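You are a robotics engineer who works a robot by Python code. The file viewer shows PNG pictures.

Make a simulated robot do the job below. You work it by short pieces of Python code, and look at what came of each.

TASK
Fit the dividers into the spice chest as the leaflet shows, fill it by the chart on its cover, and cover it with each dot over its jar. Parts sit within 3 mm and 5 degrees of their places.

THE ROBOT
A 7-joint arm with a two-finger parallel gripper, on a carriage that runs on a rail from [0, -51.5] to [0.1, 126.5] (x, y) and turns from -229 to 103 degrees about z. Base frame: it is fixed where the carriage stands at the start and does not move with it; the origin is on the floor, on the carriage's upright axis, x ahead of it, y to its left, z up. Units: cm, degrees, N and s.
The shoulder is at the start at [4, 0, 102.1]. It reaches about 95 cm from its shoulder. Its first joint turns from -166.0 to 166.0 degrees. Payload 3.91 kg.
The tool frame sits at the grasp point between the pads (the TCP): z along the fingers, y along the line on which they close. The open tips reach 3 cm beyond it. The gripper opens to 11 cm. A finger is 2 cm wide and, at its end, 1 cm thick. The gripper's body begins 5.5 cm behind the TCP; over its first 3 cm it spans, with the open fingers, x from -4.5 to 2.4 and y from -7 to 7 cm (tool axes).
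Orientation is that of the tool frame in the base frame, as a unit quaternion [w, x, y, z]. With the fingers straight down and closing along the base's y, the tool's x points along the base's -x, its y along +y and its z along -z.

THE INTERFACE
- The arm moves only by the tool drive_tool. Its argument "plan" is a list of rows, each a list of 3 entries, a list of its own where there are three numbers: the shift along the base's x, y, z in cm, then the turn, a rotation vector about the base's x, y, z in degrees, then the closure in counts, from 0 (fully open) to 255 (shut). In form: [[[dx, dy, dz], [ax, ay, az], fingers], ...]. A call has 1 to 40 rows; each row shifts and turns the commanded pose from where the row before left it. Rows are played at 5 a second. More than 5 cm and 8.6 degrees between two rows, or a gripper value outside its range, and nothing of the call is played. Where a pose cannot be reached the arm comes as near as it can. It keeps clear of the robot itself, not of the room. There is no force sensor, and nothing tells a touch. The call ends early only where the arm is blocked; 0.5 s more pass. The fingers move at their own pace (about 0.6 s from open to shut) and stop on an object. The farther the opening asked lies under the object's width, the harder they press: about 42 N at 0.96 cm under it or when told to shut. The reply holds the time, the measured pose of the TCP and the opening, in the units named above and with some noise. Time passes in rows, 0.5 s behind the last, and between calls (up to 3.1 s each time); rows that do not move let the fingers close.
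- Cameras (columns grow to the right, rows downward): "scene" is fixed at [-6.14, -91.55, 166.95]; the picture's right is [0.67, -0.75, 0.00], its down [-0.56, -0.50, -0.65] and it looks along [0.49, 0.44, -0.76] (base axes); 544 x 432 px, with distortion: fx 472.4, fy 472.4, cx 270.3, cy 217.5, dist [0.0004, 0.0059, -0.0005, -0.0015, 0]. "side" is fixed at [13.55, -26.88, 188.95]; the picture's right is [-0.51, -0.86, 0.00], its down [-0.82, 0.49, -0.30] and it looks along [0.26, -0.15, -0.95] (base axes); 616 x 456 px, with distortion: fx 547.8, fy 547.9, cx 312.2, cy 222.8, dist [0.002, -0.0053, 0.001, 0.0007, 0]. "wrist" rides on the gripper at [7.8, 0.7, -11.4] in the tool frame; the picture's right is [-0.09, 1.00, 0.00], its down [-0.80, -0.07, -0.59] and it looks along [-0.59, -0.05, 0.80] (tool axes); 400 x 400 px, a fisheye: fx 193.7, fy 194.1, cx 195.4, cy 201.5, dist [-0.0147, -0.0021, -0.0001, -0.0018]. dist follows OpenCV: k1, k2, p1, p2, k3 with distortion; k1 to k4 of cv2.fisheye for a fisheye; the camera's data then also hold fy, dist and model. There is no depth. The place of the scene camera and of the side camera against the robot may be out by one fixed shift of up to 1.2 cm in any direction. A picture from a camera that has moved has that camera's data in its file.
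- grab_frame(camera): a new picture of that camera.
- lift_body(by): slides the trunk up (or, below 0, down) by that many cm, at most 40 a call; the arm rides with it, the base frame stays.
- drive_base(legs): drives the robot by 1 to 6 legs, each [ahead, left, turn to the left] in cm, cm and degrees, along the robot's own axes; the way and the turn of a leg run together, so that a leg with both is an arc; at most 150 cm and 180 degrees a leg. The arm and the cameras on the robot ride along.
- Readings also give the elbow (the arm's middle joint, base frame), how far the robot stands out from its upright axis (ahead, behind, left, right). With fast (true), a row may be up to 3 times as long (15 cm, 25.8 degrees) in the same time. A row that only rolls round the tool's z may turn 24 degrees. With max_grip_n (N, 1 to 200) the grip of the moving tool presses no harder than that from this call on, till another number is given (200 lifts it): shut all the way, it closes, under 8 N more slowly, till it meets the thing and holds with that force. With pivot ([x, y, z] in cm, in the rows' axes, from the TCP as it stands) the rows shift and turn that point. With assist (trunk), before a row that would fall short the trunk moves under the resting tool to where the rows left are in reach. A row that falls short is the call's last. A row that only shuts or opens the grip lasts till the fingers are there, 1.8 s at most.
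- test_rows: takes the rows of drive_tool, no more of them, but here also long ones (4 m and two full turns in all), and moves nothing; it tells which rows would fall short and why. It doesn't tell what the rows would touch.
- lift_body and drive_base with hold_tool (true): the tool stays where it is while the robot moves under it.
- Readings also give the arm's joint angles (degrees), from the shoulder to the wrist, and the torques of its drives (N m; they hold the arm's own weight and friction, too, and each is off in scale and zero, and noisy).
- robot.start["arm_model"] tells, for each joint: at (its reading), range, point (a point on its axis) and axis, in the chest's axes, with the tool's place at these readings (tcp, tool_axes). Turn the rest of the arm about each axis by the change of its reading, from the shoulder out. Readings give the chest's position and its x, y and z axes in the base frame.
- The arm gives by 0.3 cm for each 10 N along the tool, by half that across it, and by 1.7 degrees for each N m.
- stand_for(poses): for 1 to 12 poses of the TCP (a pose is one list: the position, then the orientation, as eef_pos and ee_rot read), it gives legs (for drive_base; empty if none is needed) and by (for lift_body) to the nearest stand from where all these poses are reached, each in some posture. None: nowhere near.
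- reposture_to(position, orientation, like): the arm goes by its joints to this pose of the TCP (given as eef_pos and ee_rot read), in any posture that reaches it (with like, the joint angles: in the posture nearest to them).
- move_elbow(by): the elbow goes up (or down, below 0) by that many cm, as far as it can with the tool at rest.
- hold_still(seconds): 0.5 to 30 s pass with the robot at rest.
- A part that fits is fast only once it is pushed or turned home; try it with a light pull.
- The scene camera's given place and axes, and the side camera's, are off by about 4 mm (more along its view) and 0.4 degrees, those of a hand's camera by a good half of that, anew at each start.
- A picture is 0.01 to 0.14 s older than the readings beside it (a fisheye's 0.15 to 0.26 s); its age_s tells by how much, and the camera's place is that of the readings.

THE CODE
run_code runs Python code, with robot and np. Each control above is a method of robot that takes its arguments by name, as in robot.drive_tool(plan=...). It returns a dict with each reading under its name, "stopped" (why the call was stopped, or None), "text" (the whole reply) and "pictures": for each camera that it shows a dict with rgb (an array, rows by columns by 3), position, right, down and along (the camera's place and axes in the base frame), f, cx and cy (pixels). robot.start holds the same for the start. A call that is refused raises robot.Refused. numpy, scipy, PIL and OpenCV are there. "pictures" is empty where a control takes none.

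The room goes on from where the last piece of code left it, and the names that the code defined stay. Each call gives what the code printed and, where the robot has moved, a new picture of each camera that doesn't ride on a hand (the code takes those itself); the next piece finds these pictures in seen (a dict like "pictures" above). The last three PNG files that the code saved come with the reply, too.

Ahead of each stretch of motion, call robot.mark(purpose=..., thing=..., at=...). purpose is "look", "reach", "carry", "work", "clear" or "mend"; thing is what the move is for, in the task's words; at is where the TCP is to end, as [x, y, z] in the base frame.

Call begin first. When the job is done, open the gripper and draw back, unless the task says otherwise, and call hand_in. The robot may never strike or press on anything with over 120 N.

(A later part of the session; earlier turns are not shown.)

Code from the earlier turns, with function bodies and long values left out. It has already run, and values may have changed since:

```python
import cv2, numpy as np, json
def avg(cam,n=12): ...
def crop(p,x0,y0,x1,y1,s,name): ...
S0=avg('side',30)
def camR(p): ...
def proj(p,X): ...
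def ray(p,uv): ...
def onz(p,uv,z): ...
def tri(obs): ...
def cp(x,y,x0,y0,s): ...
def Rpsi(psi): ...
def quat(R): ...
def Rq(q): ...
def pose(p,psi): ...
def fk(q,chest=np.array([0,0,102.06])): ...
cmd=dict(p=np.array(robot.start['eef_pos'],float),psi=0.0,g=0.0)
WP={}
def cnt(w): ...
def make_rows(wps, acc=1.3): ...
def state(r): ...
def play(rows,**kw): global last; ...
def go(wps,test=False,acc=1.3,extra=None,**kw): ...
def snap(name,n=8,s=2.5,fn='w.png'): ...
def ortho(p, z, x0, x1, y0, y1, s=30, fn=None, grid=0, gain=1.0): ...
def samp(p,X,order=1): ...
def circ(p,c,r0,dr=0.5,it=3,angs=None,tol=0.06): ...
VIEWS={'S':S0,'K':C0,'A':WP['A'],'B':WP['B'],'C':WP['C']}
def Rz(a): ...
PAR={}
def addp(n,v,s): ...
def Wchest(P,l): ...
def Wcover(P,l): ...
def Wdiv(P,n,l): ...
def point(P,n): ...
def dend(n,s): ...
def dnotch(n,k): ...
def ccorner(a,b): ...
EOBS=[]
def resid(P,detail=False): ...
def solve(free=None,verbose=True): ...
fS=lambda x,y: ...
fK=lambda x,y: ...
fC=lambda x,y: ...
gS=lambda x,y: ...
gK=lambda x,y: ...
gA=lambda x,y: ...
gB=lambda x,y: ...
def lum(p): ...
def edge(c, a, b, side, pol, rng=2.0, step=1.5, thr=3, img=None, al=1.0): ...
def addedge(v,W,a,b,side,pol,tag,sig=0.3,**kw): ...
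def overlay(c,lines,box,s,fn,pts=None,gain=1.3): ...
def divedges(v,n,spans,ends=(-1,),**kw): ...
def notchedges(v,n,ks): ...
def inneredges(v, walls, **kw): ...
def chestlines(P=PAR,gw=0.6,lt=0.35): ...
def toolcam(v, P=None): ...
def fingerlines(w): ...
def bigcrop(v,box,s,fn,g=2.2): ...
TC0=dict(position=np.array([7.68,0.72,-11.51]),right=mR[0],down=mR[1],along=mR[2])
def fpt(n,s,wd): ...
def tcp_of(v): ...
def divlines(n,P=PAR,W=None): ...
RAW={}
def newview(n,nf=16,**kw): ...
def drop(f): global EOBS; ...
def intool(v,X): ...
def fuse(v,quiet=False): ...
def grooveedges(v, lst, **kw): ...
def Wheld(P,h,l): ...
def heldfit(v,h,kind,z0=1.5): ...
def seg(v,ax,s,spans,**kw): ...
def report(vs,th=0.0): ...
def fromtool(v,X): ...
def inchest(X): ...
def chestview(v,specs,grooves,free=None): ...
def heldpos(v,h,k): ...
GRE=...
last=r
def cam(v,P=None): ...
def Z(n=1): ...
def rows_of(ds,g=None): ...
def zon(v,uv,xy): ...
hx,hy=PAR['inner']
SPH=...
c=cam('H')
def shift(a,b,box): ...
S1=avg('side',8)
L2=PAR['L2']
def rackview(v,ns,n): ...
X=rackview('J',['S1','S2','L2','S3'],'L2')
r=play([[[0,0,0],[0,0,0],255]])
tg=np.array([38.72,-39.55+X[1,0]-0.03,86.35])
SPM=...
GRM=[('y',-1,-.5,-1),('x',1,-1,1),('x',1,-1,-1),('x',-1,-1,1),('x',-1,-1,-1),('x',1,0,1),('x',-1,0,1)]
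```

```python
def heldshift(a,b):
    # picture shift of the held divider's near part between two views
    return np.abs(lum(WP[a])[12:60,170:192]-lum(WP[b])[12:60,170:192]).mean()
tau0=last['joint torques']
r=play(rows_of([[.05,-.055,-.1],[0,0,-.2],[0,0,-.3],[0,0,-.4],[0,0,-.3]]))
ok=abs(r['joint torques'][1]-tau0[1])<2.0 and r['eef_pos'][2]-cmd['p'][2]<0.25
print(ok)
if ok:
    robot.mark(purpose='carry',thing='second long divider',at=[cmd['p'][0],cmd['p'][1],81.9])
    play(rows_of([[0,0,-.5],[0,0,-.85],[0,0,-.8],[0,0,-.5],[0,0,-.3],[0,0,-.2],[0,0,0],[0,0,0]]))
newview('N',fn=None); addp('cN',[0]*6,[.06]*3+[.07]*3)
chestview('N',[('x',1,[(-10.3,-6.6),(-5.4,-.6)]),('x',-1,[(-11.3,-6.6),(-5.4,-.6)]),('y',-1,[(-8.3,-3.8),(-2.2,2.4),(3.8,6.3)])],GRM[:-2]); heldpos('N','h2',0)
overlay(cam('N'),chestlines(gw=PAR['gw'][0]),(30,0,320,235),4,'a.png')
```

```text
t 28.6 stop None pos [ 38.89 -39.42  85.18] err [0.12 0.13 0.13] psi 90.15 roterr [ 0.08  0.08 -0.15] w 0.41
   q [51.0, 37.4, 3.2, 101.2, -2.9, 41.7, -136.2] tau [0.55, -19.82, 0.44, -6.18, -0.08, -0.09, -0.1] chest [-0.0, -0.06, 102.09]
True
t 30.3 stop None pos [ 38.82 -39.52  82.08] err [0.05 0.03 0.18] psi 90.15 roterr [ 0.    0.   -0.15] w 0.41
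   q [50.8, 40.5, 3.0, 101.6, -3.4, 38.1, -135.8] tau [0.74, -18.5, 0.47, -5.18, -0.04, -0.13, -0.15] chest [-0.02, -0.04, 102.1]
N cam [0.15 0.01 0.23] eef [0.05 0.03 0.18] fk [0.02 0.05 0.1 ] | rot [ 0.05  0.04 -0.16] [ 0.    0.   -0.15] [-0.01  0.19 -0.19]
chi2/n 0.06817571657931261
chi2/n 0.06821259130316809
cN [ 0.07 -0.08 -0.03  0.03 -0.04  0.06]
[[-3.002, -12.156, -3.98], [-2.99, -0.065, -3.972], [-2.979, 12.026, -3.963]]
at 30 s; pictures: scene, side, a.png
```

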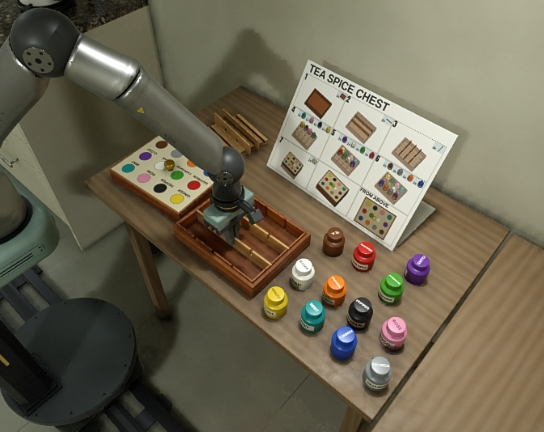

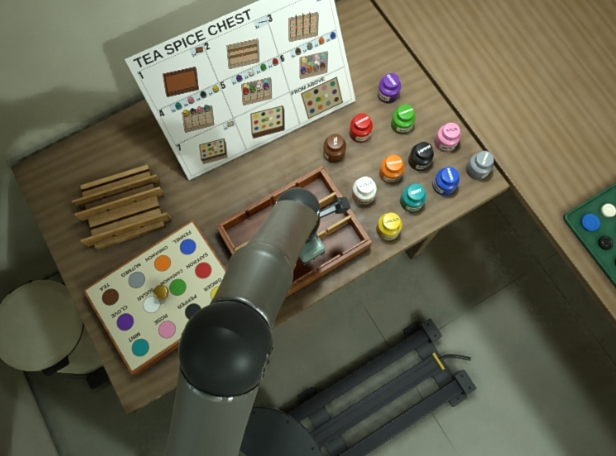

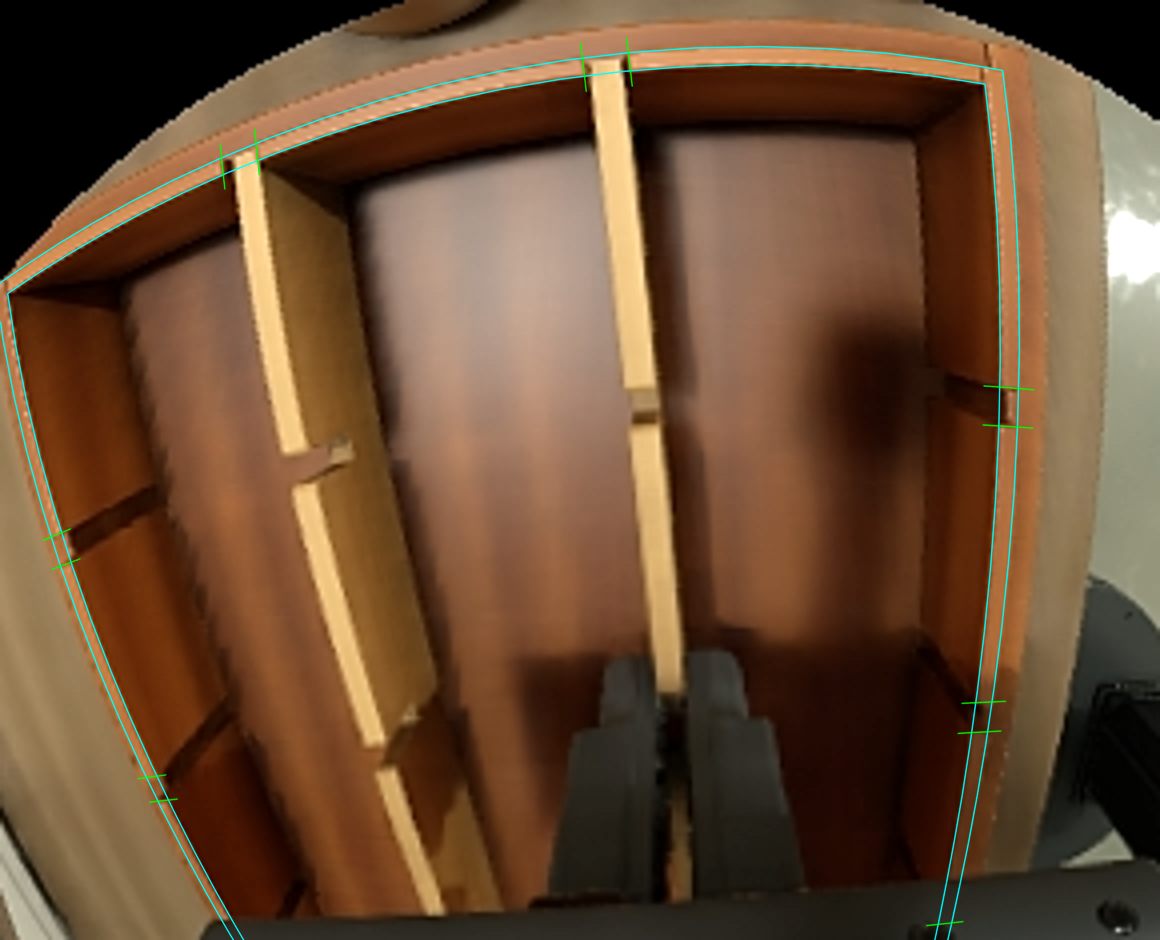

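```python
def to_short(n,name,prev,v):
    robot.mark(purpose='clear',thing=prev,at=[cmd['p'][0],cmd['p'][1],86])
    play(rows_of([[0,0,.1]],int(cnt(2.2))))
    D=PAR[n]; tg=np.array([D[0]+0.03,D[1]+0.0,81.6]); s=cmd['p'].copy(); psi0=cmd['psi']
    robot.mark(purpose='reach',thing=name,at=tg.tolist())
    mid=0.5*(s+tg)+[-1.5,1.5,0]; mid[2]=88.3
    go([dict(p=s+[0,0,5.2],r=2.5),dict(p=mid,psi=(psi0+78)/2,r=8),dict(p=[tg[0],tg[1],87],psi=78.1,r=2.2),dict(p=tg,v=1.8)],extra=Z(2))
    newview(v,fn=None); addp('c'+v,[0]*6,[.05]*3+[.07]*3)
to_short('S3','first short divider','second long divider','O')
X=rackview('O',['S1','S2','S3'],'S3')
overlay(cam('O'),sum([divlines(n) for n in ['S1','S2','S3']],[]),(30,0,300,235),4,'a.png')
S1=avg('side',16); K1=avg('scene',16)
overlay(dict(cam('S'),rgb=S1['rgb']),[],(205,155,385,320),6,'b.png',gain=1.1)
```

```text
t 31.1 stop None pos [ 38.81 -39.51  82.06] err [0.04 0.04 0.06] psi 90.15 roterr [-0.08  0.08 -0.15] w 2.19
   q [50.9, 40.5, 3.1, 101.6, -3.4, 38.1, -135.8] tau [0.83, -20.17, 0.51, -5.88, -0.04, -0.05, -0.1] chest [-0.01, -0.05, 102.09]
t 35.0 stop None pos [ 61.05 -10.    81.54] err [ 0.08  0.17 -0.06] psi 78.1 roterr [-0.06  0.25  0.29] w 2.19
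   q [11.6, 46.7, 2.5, 89.4, -2.7, 44.1, -86.3] tau [0.53, -22.02, 0.43, -6.42, -0.08, -0.14, -0.08] chest [-0.01, -0.05, 102.01]
O cam [ 0.1   0.06 -0.01] eef [ 0.08  0.17 -0.06] fk [0.04 0.17 0.03] | rot [-0.17  0.03  0.25] [-0.06  0.25  0.29] [-0.03  0.15  0.26]
chi2/n 0.06556368880960706
chi2/n 0.06563650615513239
cO [ 0.03 -0.04 -0.07  0.04  0.01 -0.01] [[9.076, 0.06, 1.456], [0.076, 0.02, 1.433], [-8.924, -0.019, 1.41]]
at 35 s; pictures: scene, side, a.png, b.png
```

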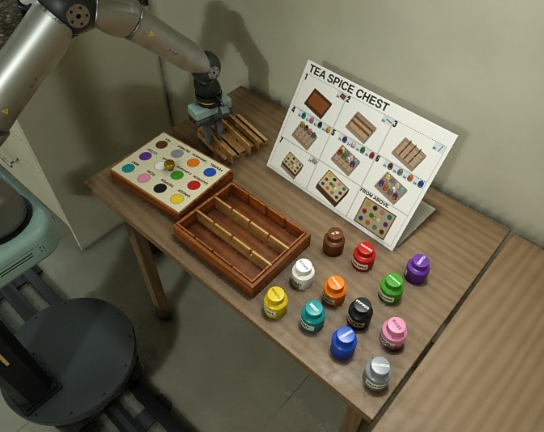

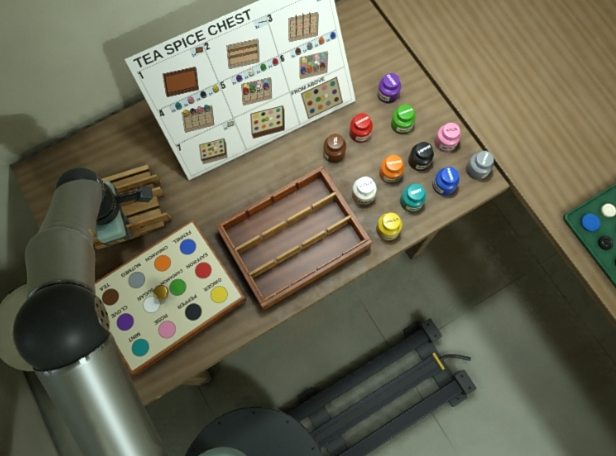

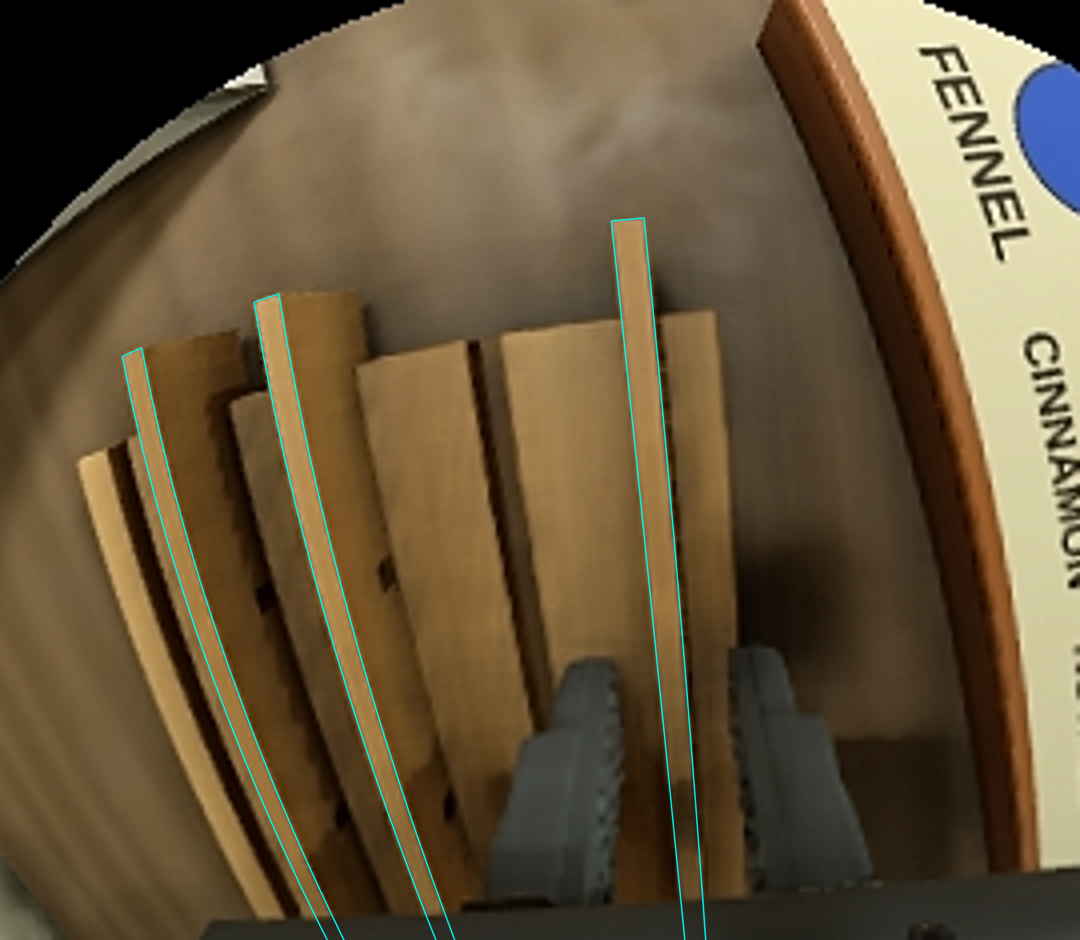

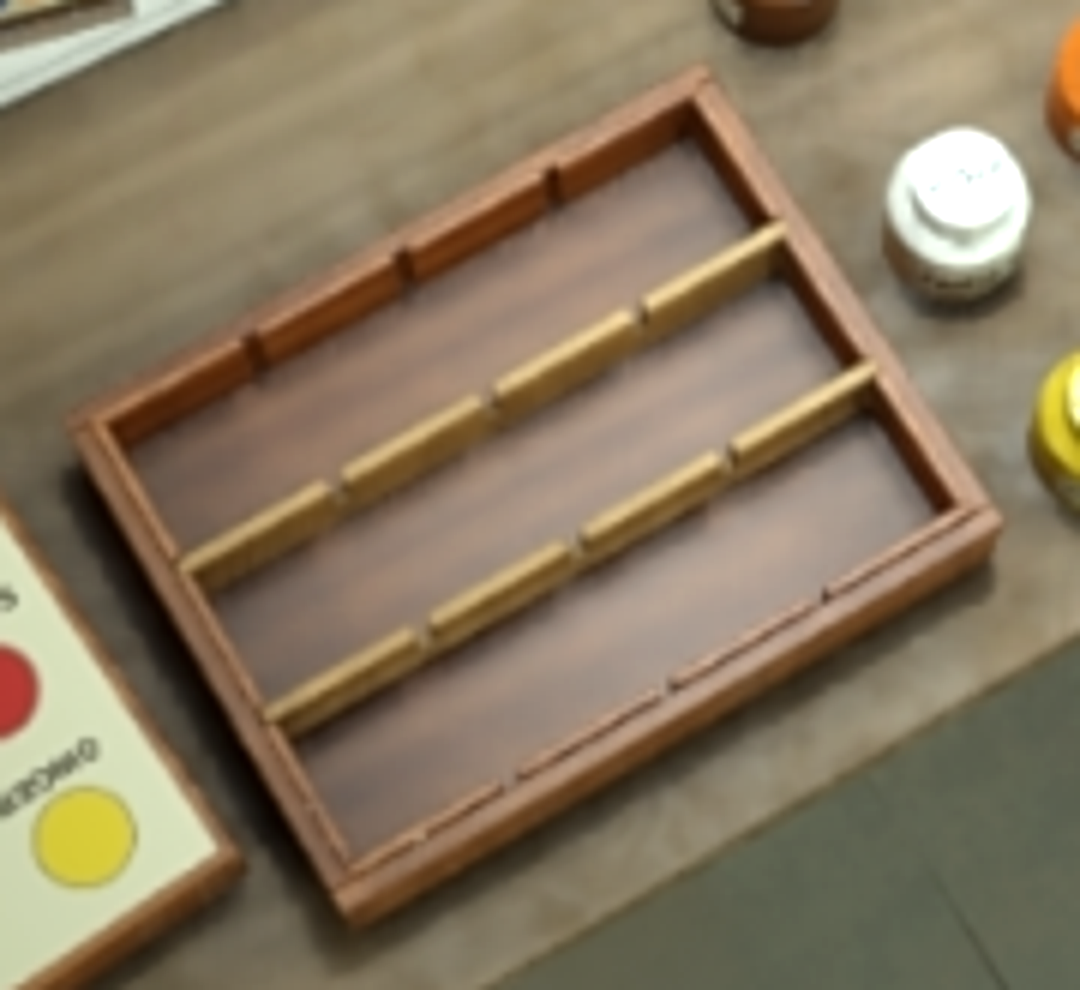

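```python
def newview(n,nf=16,sp=.05,**kw):
    kw.setdefault('fn',None); p=snap(n,nf,**kw); p['CH']=np.array(last['chest position'])+[0,0,0.06]; RAW.pop(n,None); fuse(n); addp('c'+n,[0]*6,[sp]*3+[.07]*3); return p
def carry_short(k,X,name,v,h):
    r=play([[[0,0,0],[0,0,0],255]])
    assert 0.15<r['width']<0.7
    tg=Wchest(PAR,[0,k*PAR['pitch'][0]-0.04,0]); tg[0]+=X[1,0]; tg[2]=86.35
    robot.mark(purpose='carry',thing=name,at=[tg[0],tg[1],82.0]); s=cmd['p'].copy()
    d=np.array([tg[0]-s[0],tg[1]-s[1],0]); u=d/np.linalg.norm(d); mid=s+0.45*d+[-2,1,0]; mid[2]=88.8
    pre=tg-2.0*u; pre[2]=88.3
    go([dict(p=s+[0,0,6.7],v=2.5,r=2),dict(p=mid,psi=45,r=6),dict(p=pre,psi=-0.2,r=2.5),dict(p=tg,psi=-0.25,v=2)],extra=Z(2))
    newview(v,sp=.06)
carry_short(-1,X,'first short divider','P','h3')
overlay(cam('P'),chestlines(gw=PAR['gw'][0]),(60,40,380,240),4,'a.png')
```

```text
t 35.6 stop None pos [ 61.   -10.02  81.54] err [ 0.03  0.15 -0.06] psi 78.1 roterr [ 0.02  0.16 -0.28] w 0.38
   q [10.7, 46.7, 1.1, 89.5, -1.3, 43.9, -86.9] tau [0.48, -22.15, 0.01, -6.81, -0.18, 0.01, -0.07] chest [0.02, -0.07, 102.24]
t 39.6 stop None pos [ 41.83 -45.6   86.38] err [0.   0.06 0.03] psi -0.25 roterr [-0.23 -0.11  0.02] w 0.38
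   q [38.8, 45.1, -17.5, 85.8, 15.8, 51.4, -61.1] tau [0.11, -21.68, -2.19, -7.66, -0.08, 0.05, -0.05] chest [-0.02, -0.09, 102.11]
P cam [-0.11 -0.02  0.03] eef [0.   0.06 0.03] fk [-0.05 -0.03  0.04] | rot [-0.3  -0.06  0.  ] [-0.23 -0.11  0.02] [-0.11 -0.07  0.02]
at 40 s; pictures: scene, side, a.png
```

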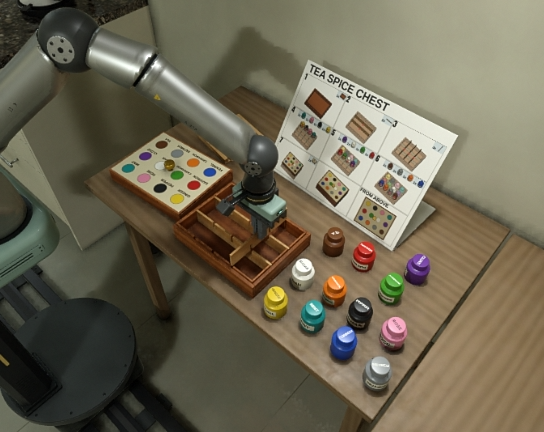

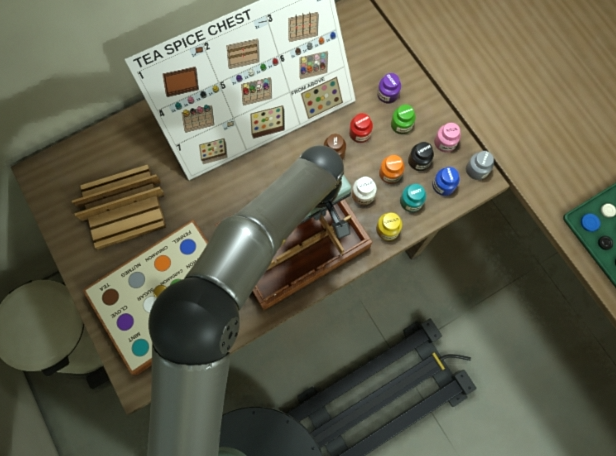

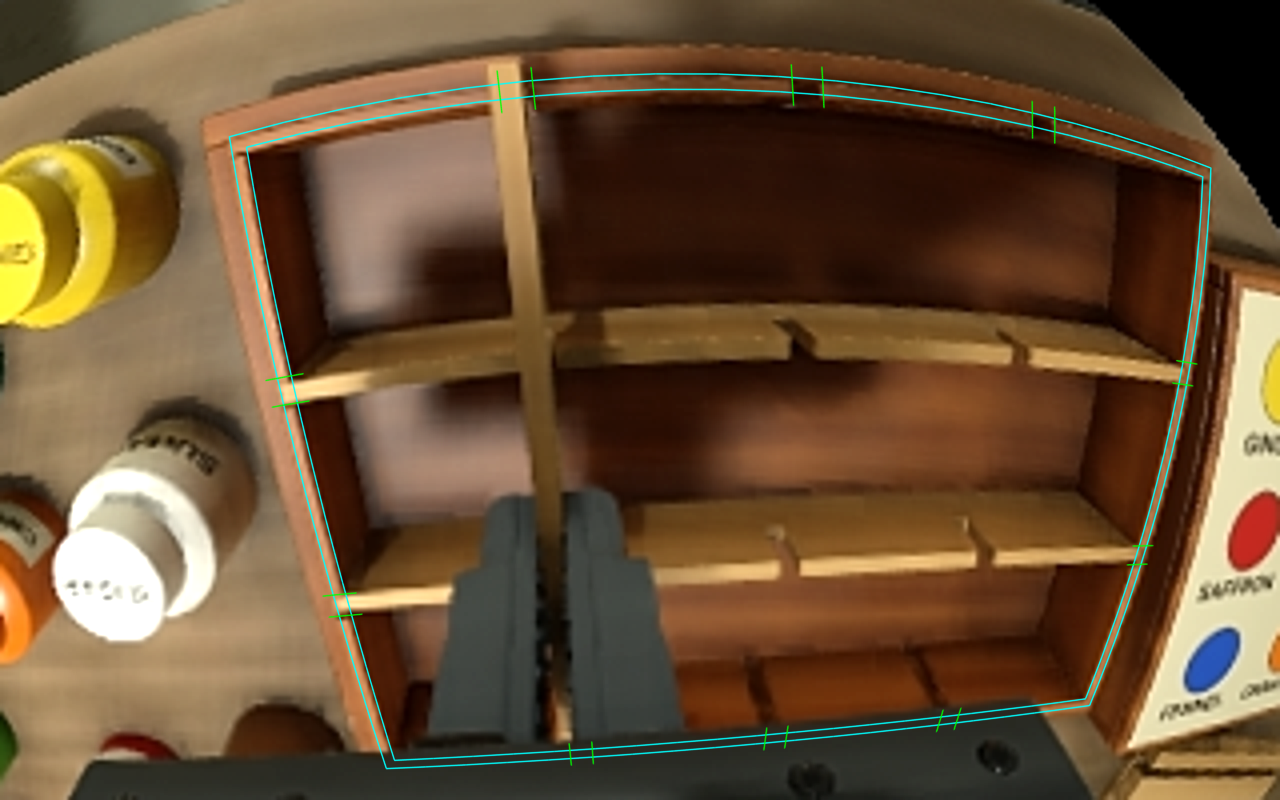

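```python
addp('P1',[3.0,-0.05,0],[.1,.1,.3]); addp('P2',[-3.0,-0.05,0],[.1,.1,.3]); addp('pz',-0.2,0.15)
def Wpl(P,n,l): c=P[n]; return Wchest(P,np.asarray(l,float)@Rz(c[2]).T+[c[0],c[1],P['pz'][0]])
def placed(v,n,side_spans,notches,**kw):
    W=lambda P,l:Wpl(P,n,l)
    for s,spans in side_spans:
        for y0,y1 in spans: addedge(v,W,lambda P,s=s,y0=y0:[s*P['dth'][0]/2,y0,0],lambda P,s=s,y1=y1:[s*P['dth'][0]/2,y1,0],[s,0,0],-1,n+'side%d'%s,**kw)
    for k,e in notches: addedge(v,W,lambda P,e=e,k=k:[-.12,k*P['pitch'][0]+e*P['nw'][0]/2,0],lambda P,e=e,k=k:[.12,k*P['pitch'][0]+e*P['nw'][0]/2,0],[0,e,0],1,n+'notch',al=0.3,sig=0.5,**kw)
placed('M','P1',[(s,[(-11.3,-6.6),(-5.4,-.6),(.6,5.4)]) for s in(-1,1)],[(k,e) for k in(-1,0) for e in(-1,1)],rng=1.5)
placed('N','P1',[(s,[(-11.3,-6.6),(-5.4,-.6),(.6,4.4)]) for s in(-1,1)],[(k,e) for k in(-1,0) for e in(-1,1)],rng=1.5)
placed('N','P2',[(s,[(-11.3,-6.6),(-5.4,-1.6)]) for s in(-1,1)],[(-1,1)],rng=1.5)
solve(['P1','P2','pz'])
def gam(p,g=0.55): return dict(p,rgb=(255*(p['rgb']/255.)**g).astype(np.uint8))
def fitP(v,specs,grooves,pl):
    for it in range(2):
        drop(lambda e:e[0]==v); rg=2.5 if it==0 else 1.5
        for ax,s,sp in specs: seg(v,ax,s,sp,rng=rg,thr=2)
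        grooveedges(v,grooves,rng=rg,thr=2)
        for a in pl: placed(v,*a,rng=rg)
        solve(['c'+v],verbose=False)
    print('c'+v,PAR['c'+v].round(3))
YS=[(-8.3,-3.8),(-2.2,2.2),(3.8,8.3)]
fitP('P',[('y',-1,YS),('y',1,YS),('x',-1,[(-11.3,-7.2),(-5,-.6),(.6,5.4),(6.6,11)])],[('x',-1,0,-1),('x',-1,0,1)],
   [('P2',[(1,[(-11.3,-7),(-5,-.6),(.6,5.4),(6.6,11.3)])],[]),('P1',[(1,[(-11.3,-9),(-2.5,-.6),(.6,5.4),(6.6,11.3)])],[(0,-1),(0,1),(1,-1),(1,1)])])
heldfit('P','h3','S',X[1,2]); solve(['h3']); heldpos('P','h3',1); report(['P','TP'],0.2)
overlay(gam(cam('P')),chestlines(gw=PAR['gw'][0]),(105,45,290,150),8,'a.png',np.concatenate([e[2] for e in EOBS if e[0] in('P','TP')]),gain=1.1)
overlay(gam(cam('P')),[],(105,45,290,150),8,'b.png',gain=1.1)
```

```text
P1 [2.986, -0.046, -0.077] +- [0.02, 0.02, 0.04]
P2 [-2.992, -0.08, -0.066] +- [0.01, 0.02, 0.08]
pz [-0.148] +- [0.04]
chi2/n 0.06231890363909342
chi2/n 0.06934847511345739
chi2/n 0.06579732771772556
cP [ 0.05 -0.08 -0.04  0.01  0.03  0.03]
h3 [0.137, 0.0, 1.429, 0.015, -0.101] +- [0.01, 0.01, 0.04, 0.15, 0.07]
chi2/n 0.07493861401053621
[[-9.343, -6.012, 0.394], [-0.196, -6.028, 0.404], [8.952, -6.045, 0.414]]
[('P', 'grx-1 0 -1', 0.47), ('P', 'P2side1', 0.24), ('P', 'P1notch', -0.23), ('P', 'P1notch', 0.32), ('P', 'P1notch', 0.3), ('TP', 'h3side-1', 0.23), ('TP', 'h3side-1', -0.45)]
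at 40 s; pictures: a.png, b.png
```

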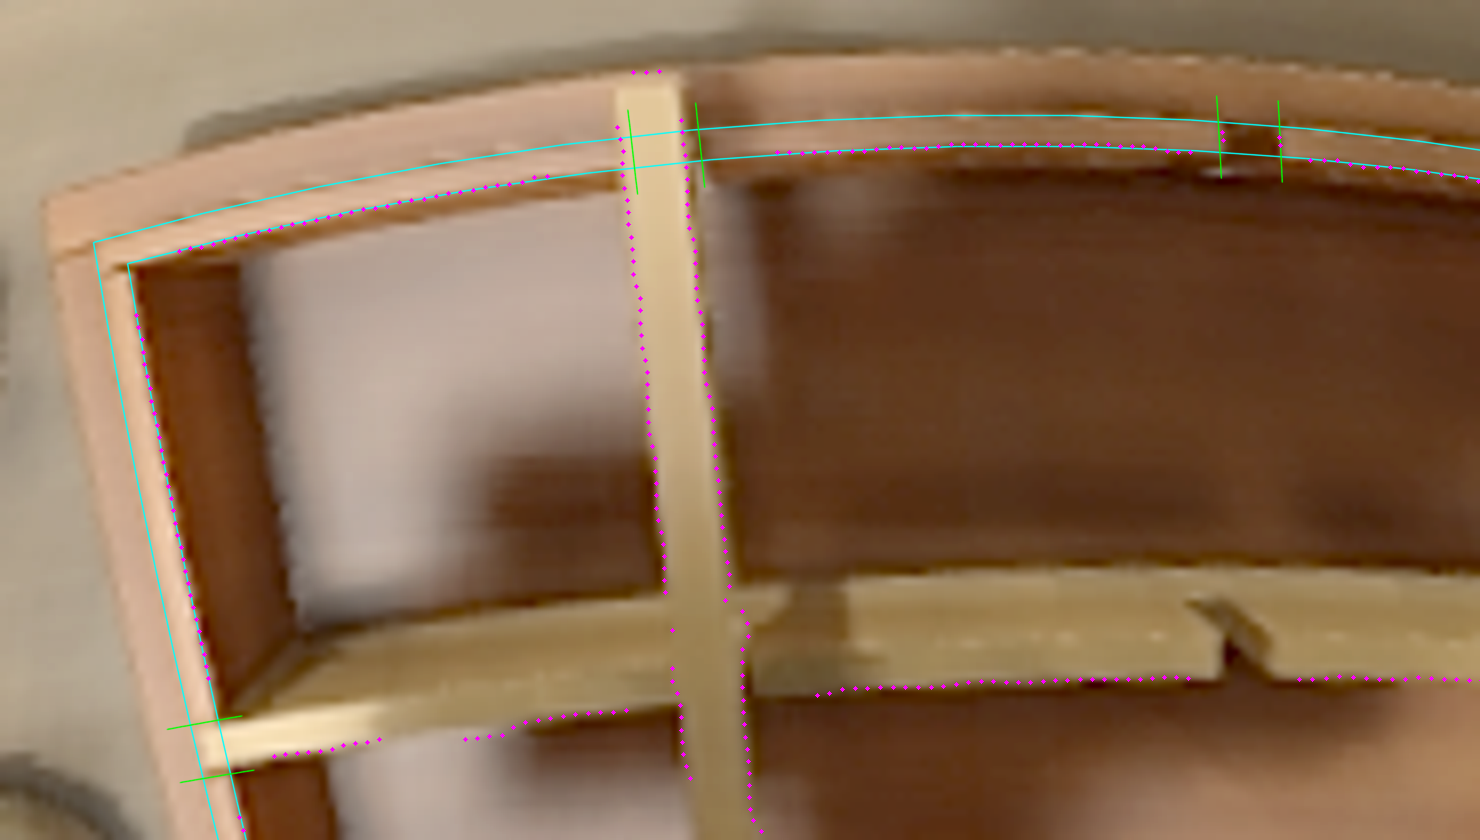

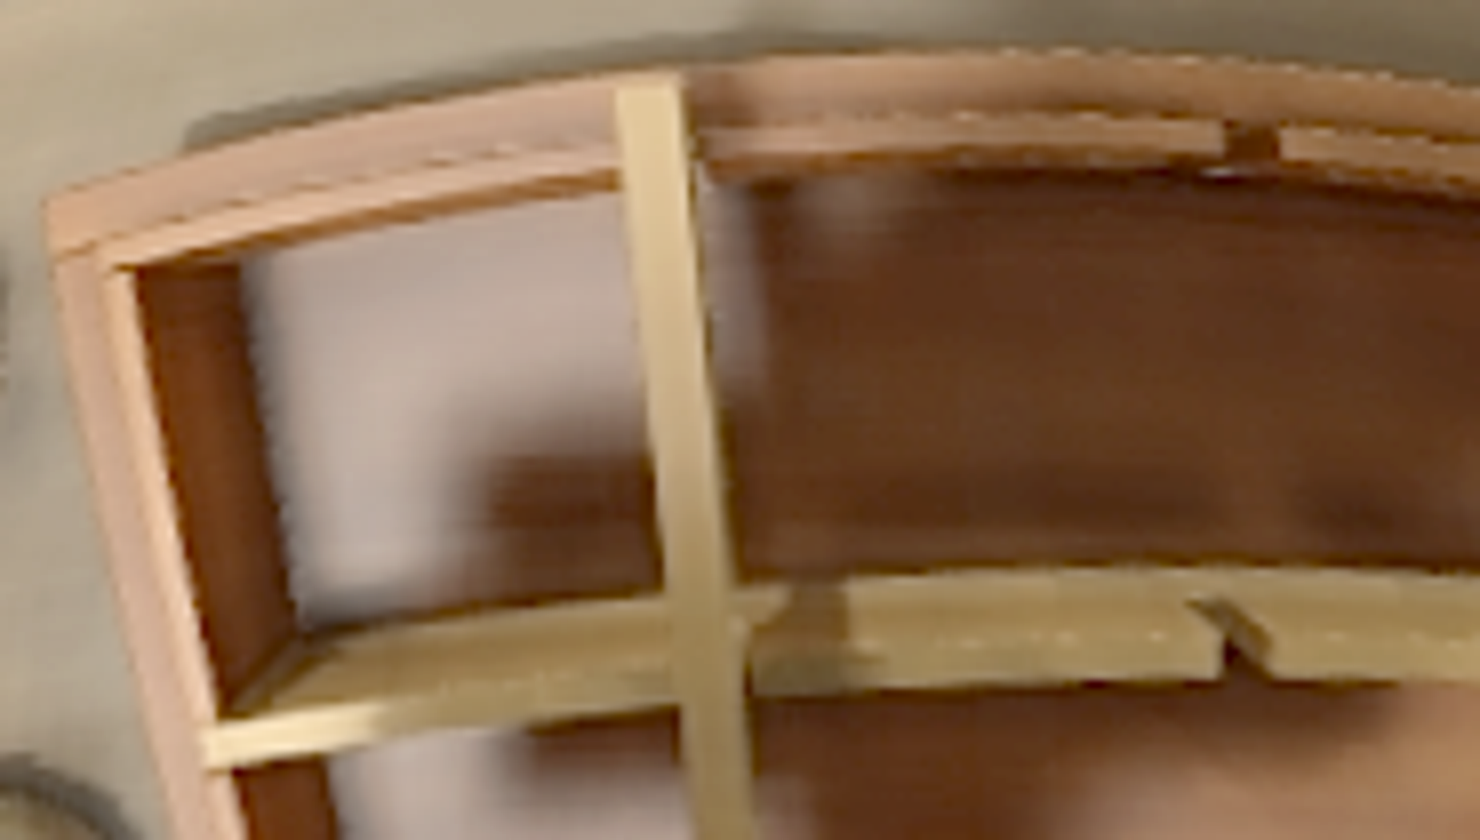

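```python
def heldfitS(v,h,z0):
    addp(h,[0,0,z0,0,0],[.3,.02,.04,.15,.08]); tv='T'+v; VIEWS[tv]=dict(VIEWS[v],**TC0); drop(lambda e:e[0]==tv)
    W=lambda P,l:Wheld(P,h,l); rgb=VIEWS[v]['rgb'].astype(float); Y=rgb[...,1]*1.0-0.55*rgb[...,0]-0.3*rgb[...,2]
    for s in (-1,1):
        for y0,y1 in [(-7.8,-6.4),(-6.4,-5.0),(-3.0,-2.0)]:
            addedge(tv,W,lambda P,s=s,y0=y0:[s*P['dth'][0]/2,y0,0],lambda P,s=s,y1=y1:[s*P['dth'][0]/2,y1,0],[s,0,0],-1,h+'side%d'%s,rng=2.0,img=Y*2.5)
    addedge(tv,W,lambda P:[-.15,-P['dlen'][1],0],lambda P:[.15,-P['dlen'][1],0],[0,-1,0],-1,h+'end',al=.3,rng=3,img=Y*2.5)
    solve([h])
heldfitS('P','h3',X[1,2]); H=heldpos('P','h3',1); report(['TP'],0.0)
overlay(gam(cam('P')),[],(160,45,220,160),8,'a.png',np.concatenate([e[2] for e in EOBS if e[0] in('TP',)]),gain=1.1)
```

```text
h3 [0.018, 0.025, 1.43, 0.037, -0.254] +- [0.01, 0.01, 0.04, 0.15, 0.07]
chi2/n 0.07723562395557192
[[-9.226, -6.012, 0.397], [-0.078, -6.004, 0.403], [9.069, -5.996, 0.409]]
[('TP', 'h3side-1', 0.32), ('TP', 'h3side-1', 0.03), ('TP', 'h3side-1', -0.83), ('TP', 'h3side1', 0.04), ('TP', 'h3side1', 0.39), ('TP', 'h3side1', -1.09), ('TP', 'h3end', 0.0)]
at 40 s; pictures: a.png
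```

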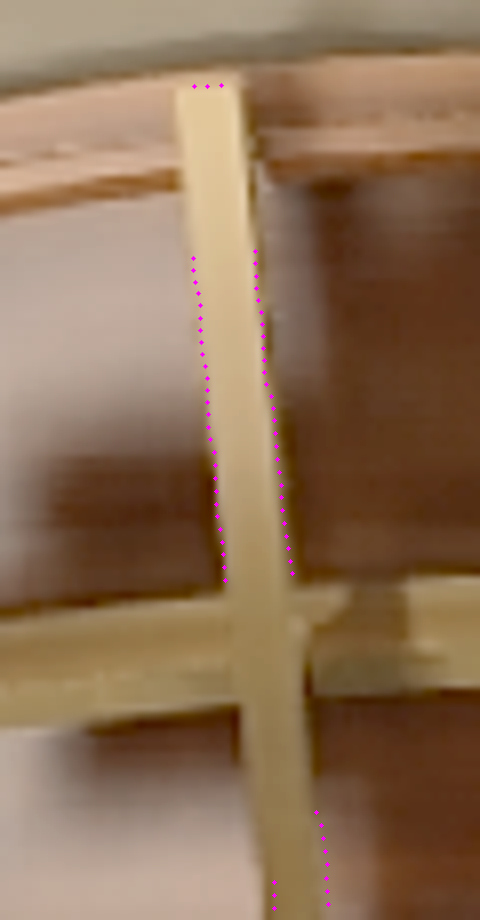

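```python
def heldfitS(v,h,z0):
    addp(h,[0,-0.013,z0,0,0],[.3,.008,.02,.05,.03]); tv='T'+v; VIEWS[tv]=dict(VIEWS[v],**TC0); drop(lambda e:e[0]==tv)
    W=lambda P,l:Wheld(P,h,l); rgb=VIEWS[v]['rgb'].astype(float); Y=rgb[...,1]*1.0-0.55*rgb[...,0]-0.3*rgb[...,2]
    for s in (-1,1):
        addedge(tv,W,lambda P,s=s:[s*P['dth'][0]/2,-7.8,0],lambda P,s=s:[s*P['dth'][0]/2,-5.2,0],[s,0,0],-1,h+'side%d'%s,rng=2.0,img=Y*2.5)
    addedge(tv,W,lambda P:[-.15,-P['dlen'][1],0],lambda P:[.15,-P['dlen'][1],0],[0,-1,0],-1,h+'end',al=.3,rng=3,img=Y*2.5)
    solve([h])
heldfitS('P','h3',X[1,2]); H=heldpos('P','h3',1)
def insert_short(k,H,name):
    dx=-H[1,0]; dy=k*PAR['pitch'][0]-0.035-H[1,1]; print('corr',dx,dy); assert abs(dx)<0.3 and abs(dy)<0.3
    tau0=last['joint torques']; z=H[1,2]
    r=play(rows_of([[dx,dy,-.1],[0,0,-.2],[0,0,-.35],[0,0,-.4],[0,0,-.3]]))
    ok=(r['joint torques'][1]-tau0[1])<2.0 and r['eef_pos'][2]-cmd['p'][2]<0.3
    print(ok)
    if ok:
        rem=cmd['p'][2]-81.9
        play(rows_of([[0,0,-rem*f] for f in (.16,.25,.24,.17,.11,.07,0,0)]))
insert_short(-1,H,'first short divider')
newview('Q',sp=.06)
overlay(gam(cam('Q'),.7),chestlines(gw=PAR['gw'][0]),(60,30,380,240),4,'a.png',gain=1.1)
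```

```text
h3 [0.019, -0.015, 1.433, 0.0, -0.004] +- [0.01, 0.01, 0.02, 0.05, 0.03]
chi2/n 0.06546875412442514
[[-9.224, -6.012, 0.388], [-0.077, -6.044, 0.4], [9.071, -6.076, 0.412]]
corr 0.07663574518527094 -0.027108641542242573
t 40.9 stop None pos [ 41.9  -45.54  85.08] err [-0.01  0.15  0.08] psi -0.25 roterr [-0.23 -0.11  0.14] w 0.38
   q [38.9, 46.3, -17.1, 85.9, 16.0, 50.1, -61.2] tau [0.87, -21.66, -2.26, -7.31, -0.1, 0.03, -0.05] chest [-0.03, -0.08, 102.11]
True
t 42.6 stop None pos [ 42.05 -45.5   82.04] err [0.14 0.19 0.14] psi -0.25 roterr [-0.11  0.11  0.14] w 0.38
   q [39.4, 49.1, -16.3, 86.0, 16.5, 47.2, -61.5] tau [0.4, -20.94, -1.75, -5.98, -0.03, -0.11, -0.15] chest [-0.04, -0.07, 102.11]
Q cam [0.1  0.02 0.07] eef [0.14 0.19 0.14] fk [0.   0.03 0.15] | rot [-0.23  0.13  0.12] [-0.11  0.11  0.14] [-0.19  0.13  0.15]
at 43 s; pictures: scene, side, a.png
```

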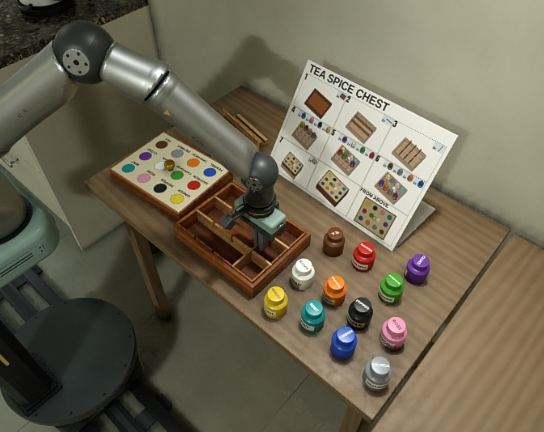

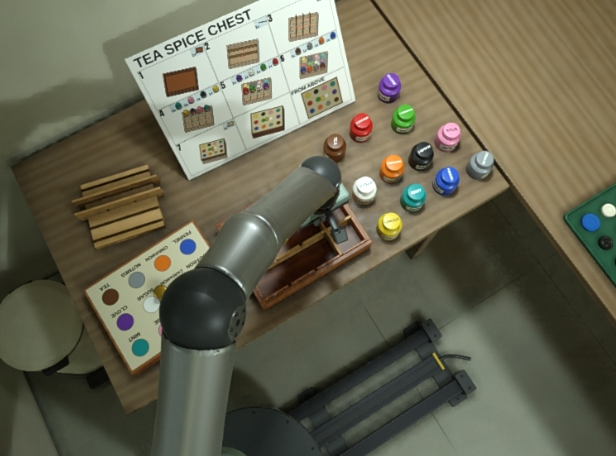

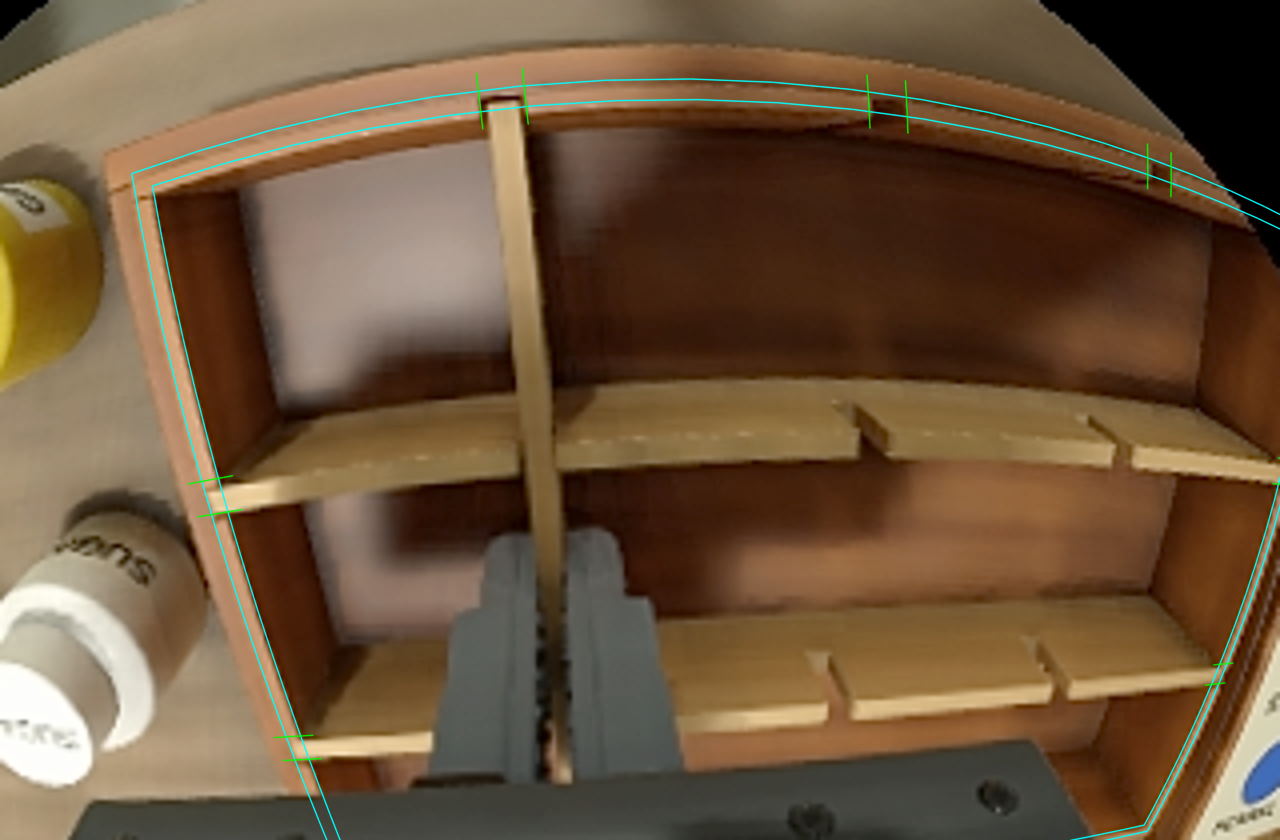

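```python
to_short('S2','second short divider','first short divider','R')
X=rackview('R',['S1','S2'],'S2')
assert abs(X[1,1])<0.2 and abs(X[1,0])<0.3
carry_short(0,X,'second short divider','U','h4')
fitP('U',[('y',-1,YS[:2]),('y',1,YS),('x',-1,[(-11.3,-6.8),(-5.3,-1.2),(1.2,5.4),(6.6,11)])],[('x',-1,1,-1),('x',-1,1,1)],
   [('P2',[(1,[(-11.3,-7),(-5,-1.5),(1.5,5.4),(6.6,11.3)])],[]),('P1',[(1,[(-11.3,-7),(-5.3,-3.2),(3.5,5.4),(6.6,11.3)])],[(1,-1),(1,1)])])
heldfitS('U','h4',X[1,2]); H=heldpos('U','h4',1); report(['U','TU'],0.2)
overlay(gam(cam('U')),chestlines(gw=PAR['gw'][0]),(60,40,330,235),5,'a.png',np.concatenate([e[2] for e in EOBS if e[0] in('U','TU')]),gain=1.1)
```

```text
t 43.2 stop None pos [ 42.04 -45.49  82.02] err [0.13 0.2  0.02] psi -0.25 roterr [-0.11  0.23  0.14] w 2.17
   q [39.4, 49.1, -16.3, 86.0, 16.5, 47.2, -61.4] tau [1.03, -22.44, -1.95, -6.39, -0.01, -0.12, -0.17] chest [-0.03, -0.08, 102.1]
t 47.3 stop None pos [ 66.87 -11.33  81.64] err [0.01 0.07 0.04] psi 78.1 roterr [ 0.07 -0.09 -0.12] w 2.17
   q [11.6, 54.5, 2.2, 73.1, -2.0, 52.5, -87.0] tau [0.76, -23.89, 0.17, -7.52, -0.03, -0.03, -0.07] chest [-0.03, -0.08, 102.08]
R cam [ 0.13 -0.01  0.09] eef [0.01 0.07 0.04] fk [ 0.03 -0.06  0.07] | rot [ 0.23  0.11 -0.21] [ 0.07 -0.09 -0.12] [ 0.21  0.03 -0.2 ]
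chi2/n 0.06433637662305221
chi2/n 0.06431118573596005
cR [ 0.01  0.01 -0.01 -0.   -0.01  0.02] [[9.006, 0.032, 1.463], [0.006, 0.067, 1.489], [-8.994, 0.102, 1.516]]
t 47.9 stop None pos [ 66.84 -11.33  81.64] err [-0.02  0.07  0.04] psi 78.1 roterr [ 0.16 -0.02 -0.03] w 0.37
   q [11.6, 54.5, 2.3, 73.1, -2.0, 52.6, -87.0] tau [0.75, -23.98, 0.36, -8.09, -0.08, -0.15, -0.05] chest [-0.03, -0.08, 102.08]
t 51.9 stop None pos [ 41.83 -39.6   86.34] err [ 0.07  0.03 -0.01] psi -0.25 roterr [-0.   -0.11  0.02] w 0.37
   q [33.0, 39.7, -18.5, 96.5, 16.3, 46.6, -58.6] tau [1.46, -19.37, -2.18, -6.99, -0.1, -0.1, -0.16] chest [-0.03, -0.08, 102.09]
U cam [-0.05  0.09 -0.  ] eef [ 0.07  0.03 -0.01] fk [-0.06 -0.03  0.07] | rot [ 0.01 -0.06  0.15] [-0.   -0.11  0.02] [0.15 0.04 0.03]
chi2/n 0.0748999896657295
chi2/n 0.0717514668978109
cU [ 0.03 -0.03  0.02  0.11  0.    0.1 ]
h4 [0.006, -0.02, 1.487, 0.002, -0.012] +- [0.01, 0.01, 0.02, 0.05, 0.03]
chi2/n 0.07124023308044598
[[-9.213, 0.035, 0.315], [-0.065, 0.0, 0.305], [9.082, -0.034, 0.295]]
[('U', 'grx-1 1 -1', 0.42), ('U', 'P2side1', -0.3), ('U', 'P2side1', -0.23), ('U', 'P1side1', 0.38), ('U', 'P1side1', 0.31), ('U', 'P1notch', 0.52), ('U', 'P1notch', 0.28)]
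at 52 s; pictures: scene, side, a.png
```

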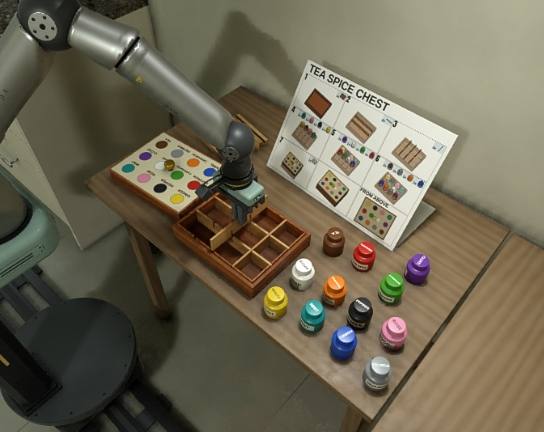

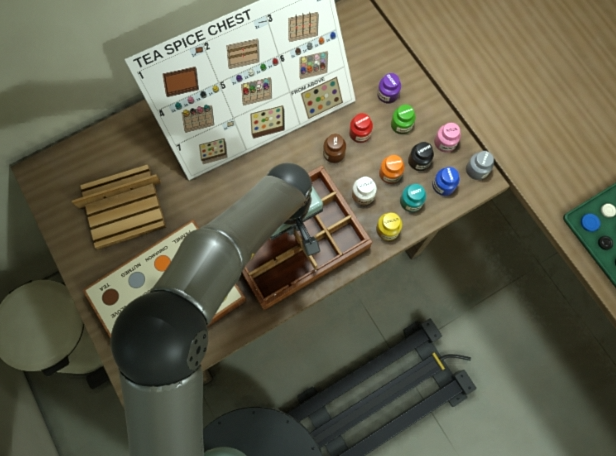

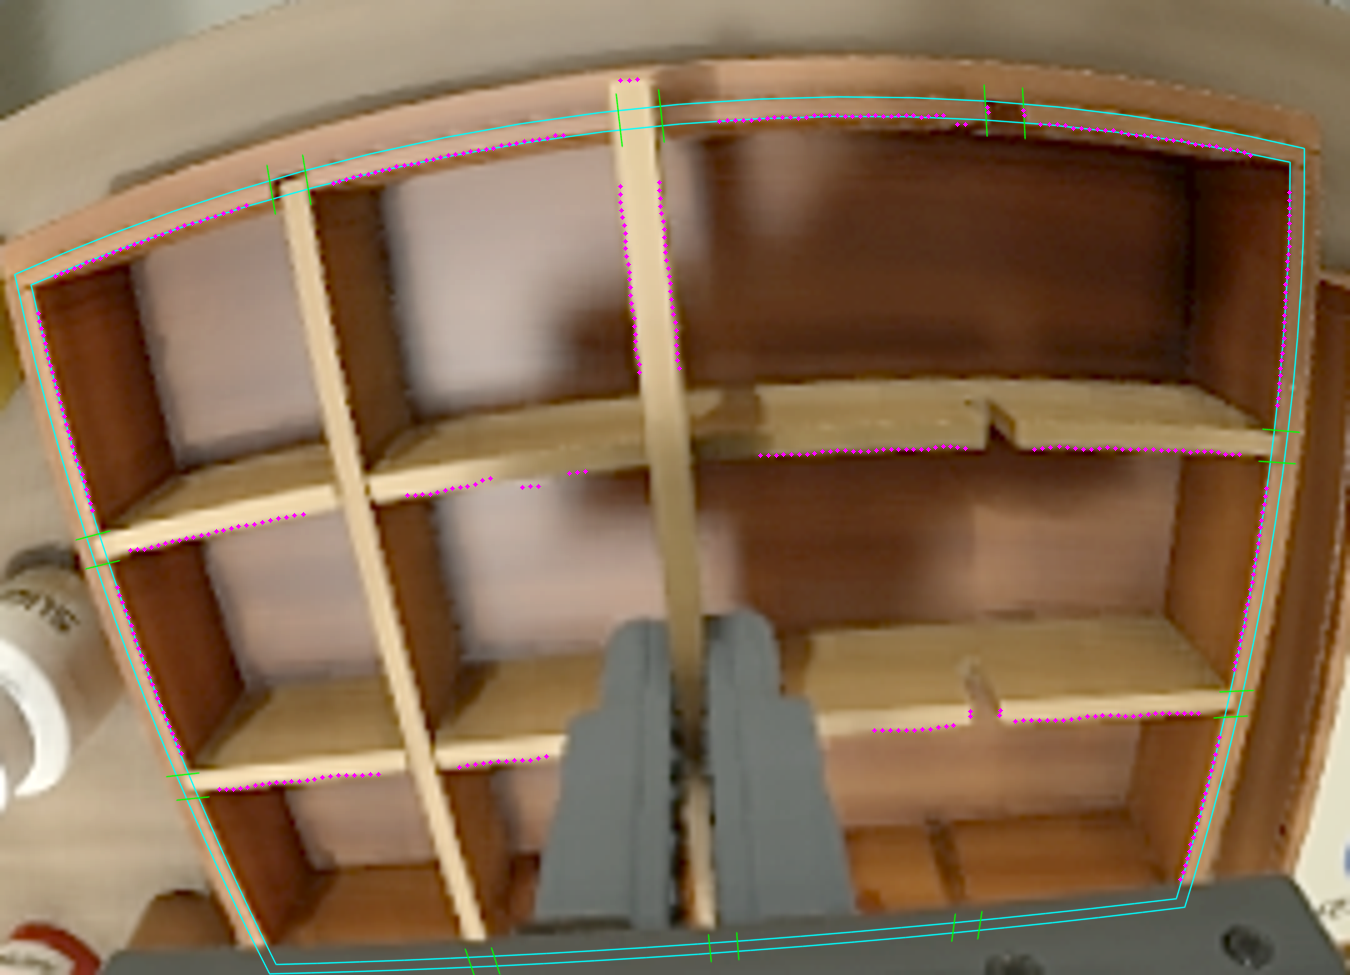

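```python
insert_short(0,H,'second short divider')
newview('V',sp=.06)
overlay(gam(cam('V'),.7),chestlines(gw=PAR['gw'][0]),(30,30,350,240),4,'a.png',gain=1.1)
```

```text
corr 0.06548846577251215 -0.03546836166630958
t 53.2 stop None pos [ 41.93 -39.55  84.93] err [ 0.1   0.11 -0.07] psi -0.25 roterr [-0.   -0.11  0.02] w 0.37
   q [33.3, 41.1, -17.9, 96.5, 16.7, 45.1, -58.8] tau [0.7, -20.37, -2.36, -6.47, -0.06, -0.09, -0.1] chest [-0.02, -0.09, 102.09]
True
t 54.9 stop None pos [ 41.89 -39.53  82.12] err [0.06 0.13 0.22] psi -0.25 roterr [-0.   -0.11  0.14] w 0.37
   q [34.3, 43.9, -16.6, 96.8, 17.6, 41.9, -59.6] tau [0.45, -18.34, -1.98, -5.47, -0.15, -0.11, -0.1] chest [-0.05, -0.06, 102.1]
V cam [-0.04  0.04  0.12] eef [0.06 0.13 0.22] fk [0.02 0.03 0.2 ] | rot [ 0.01 -0.25  0.2 ] [-0.   -0.11  0.14] [ 0.17 -0.15  0.14]
at 55 s; pictures: scene, side, a.png
```

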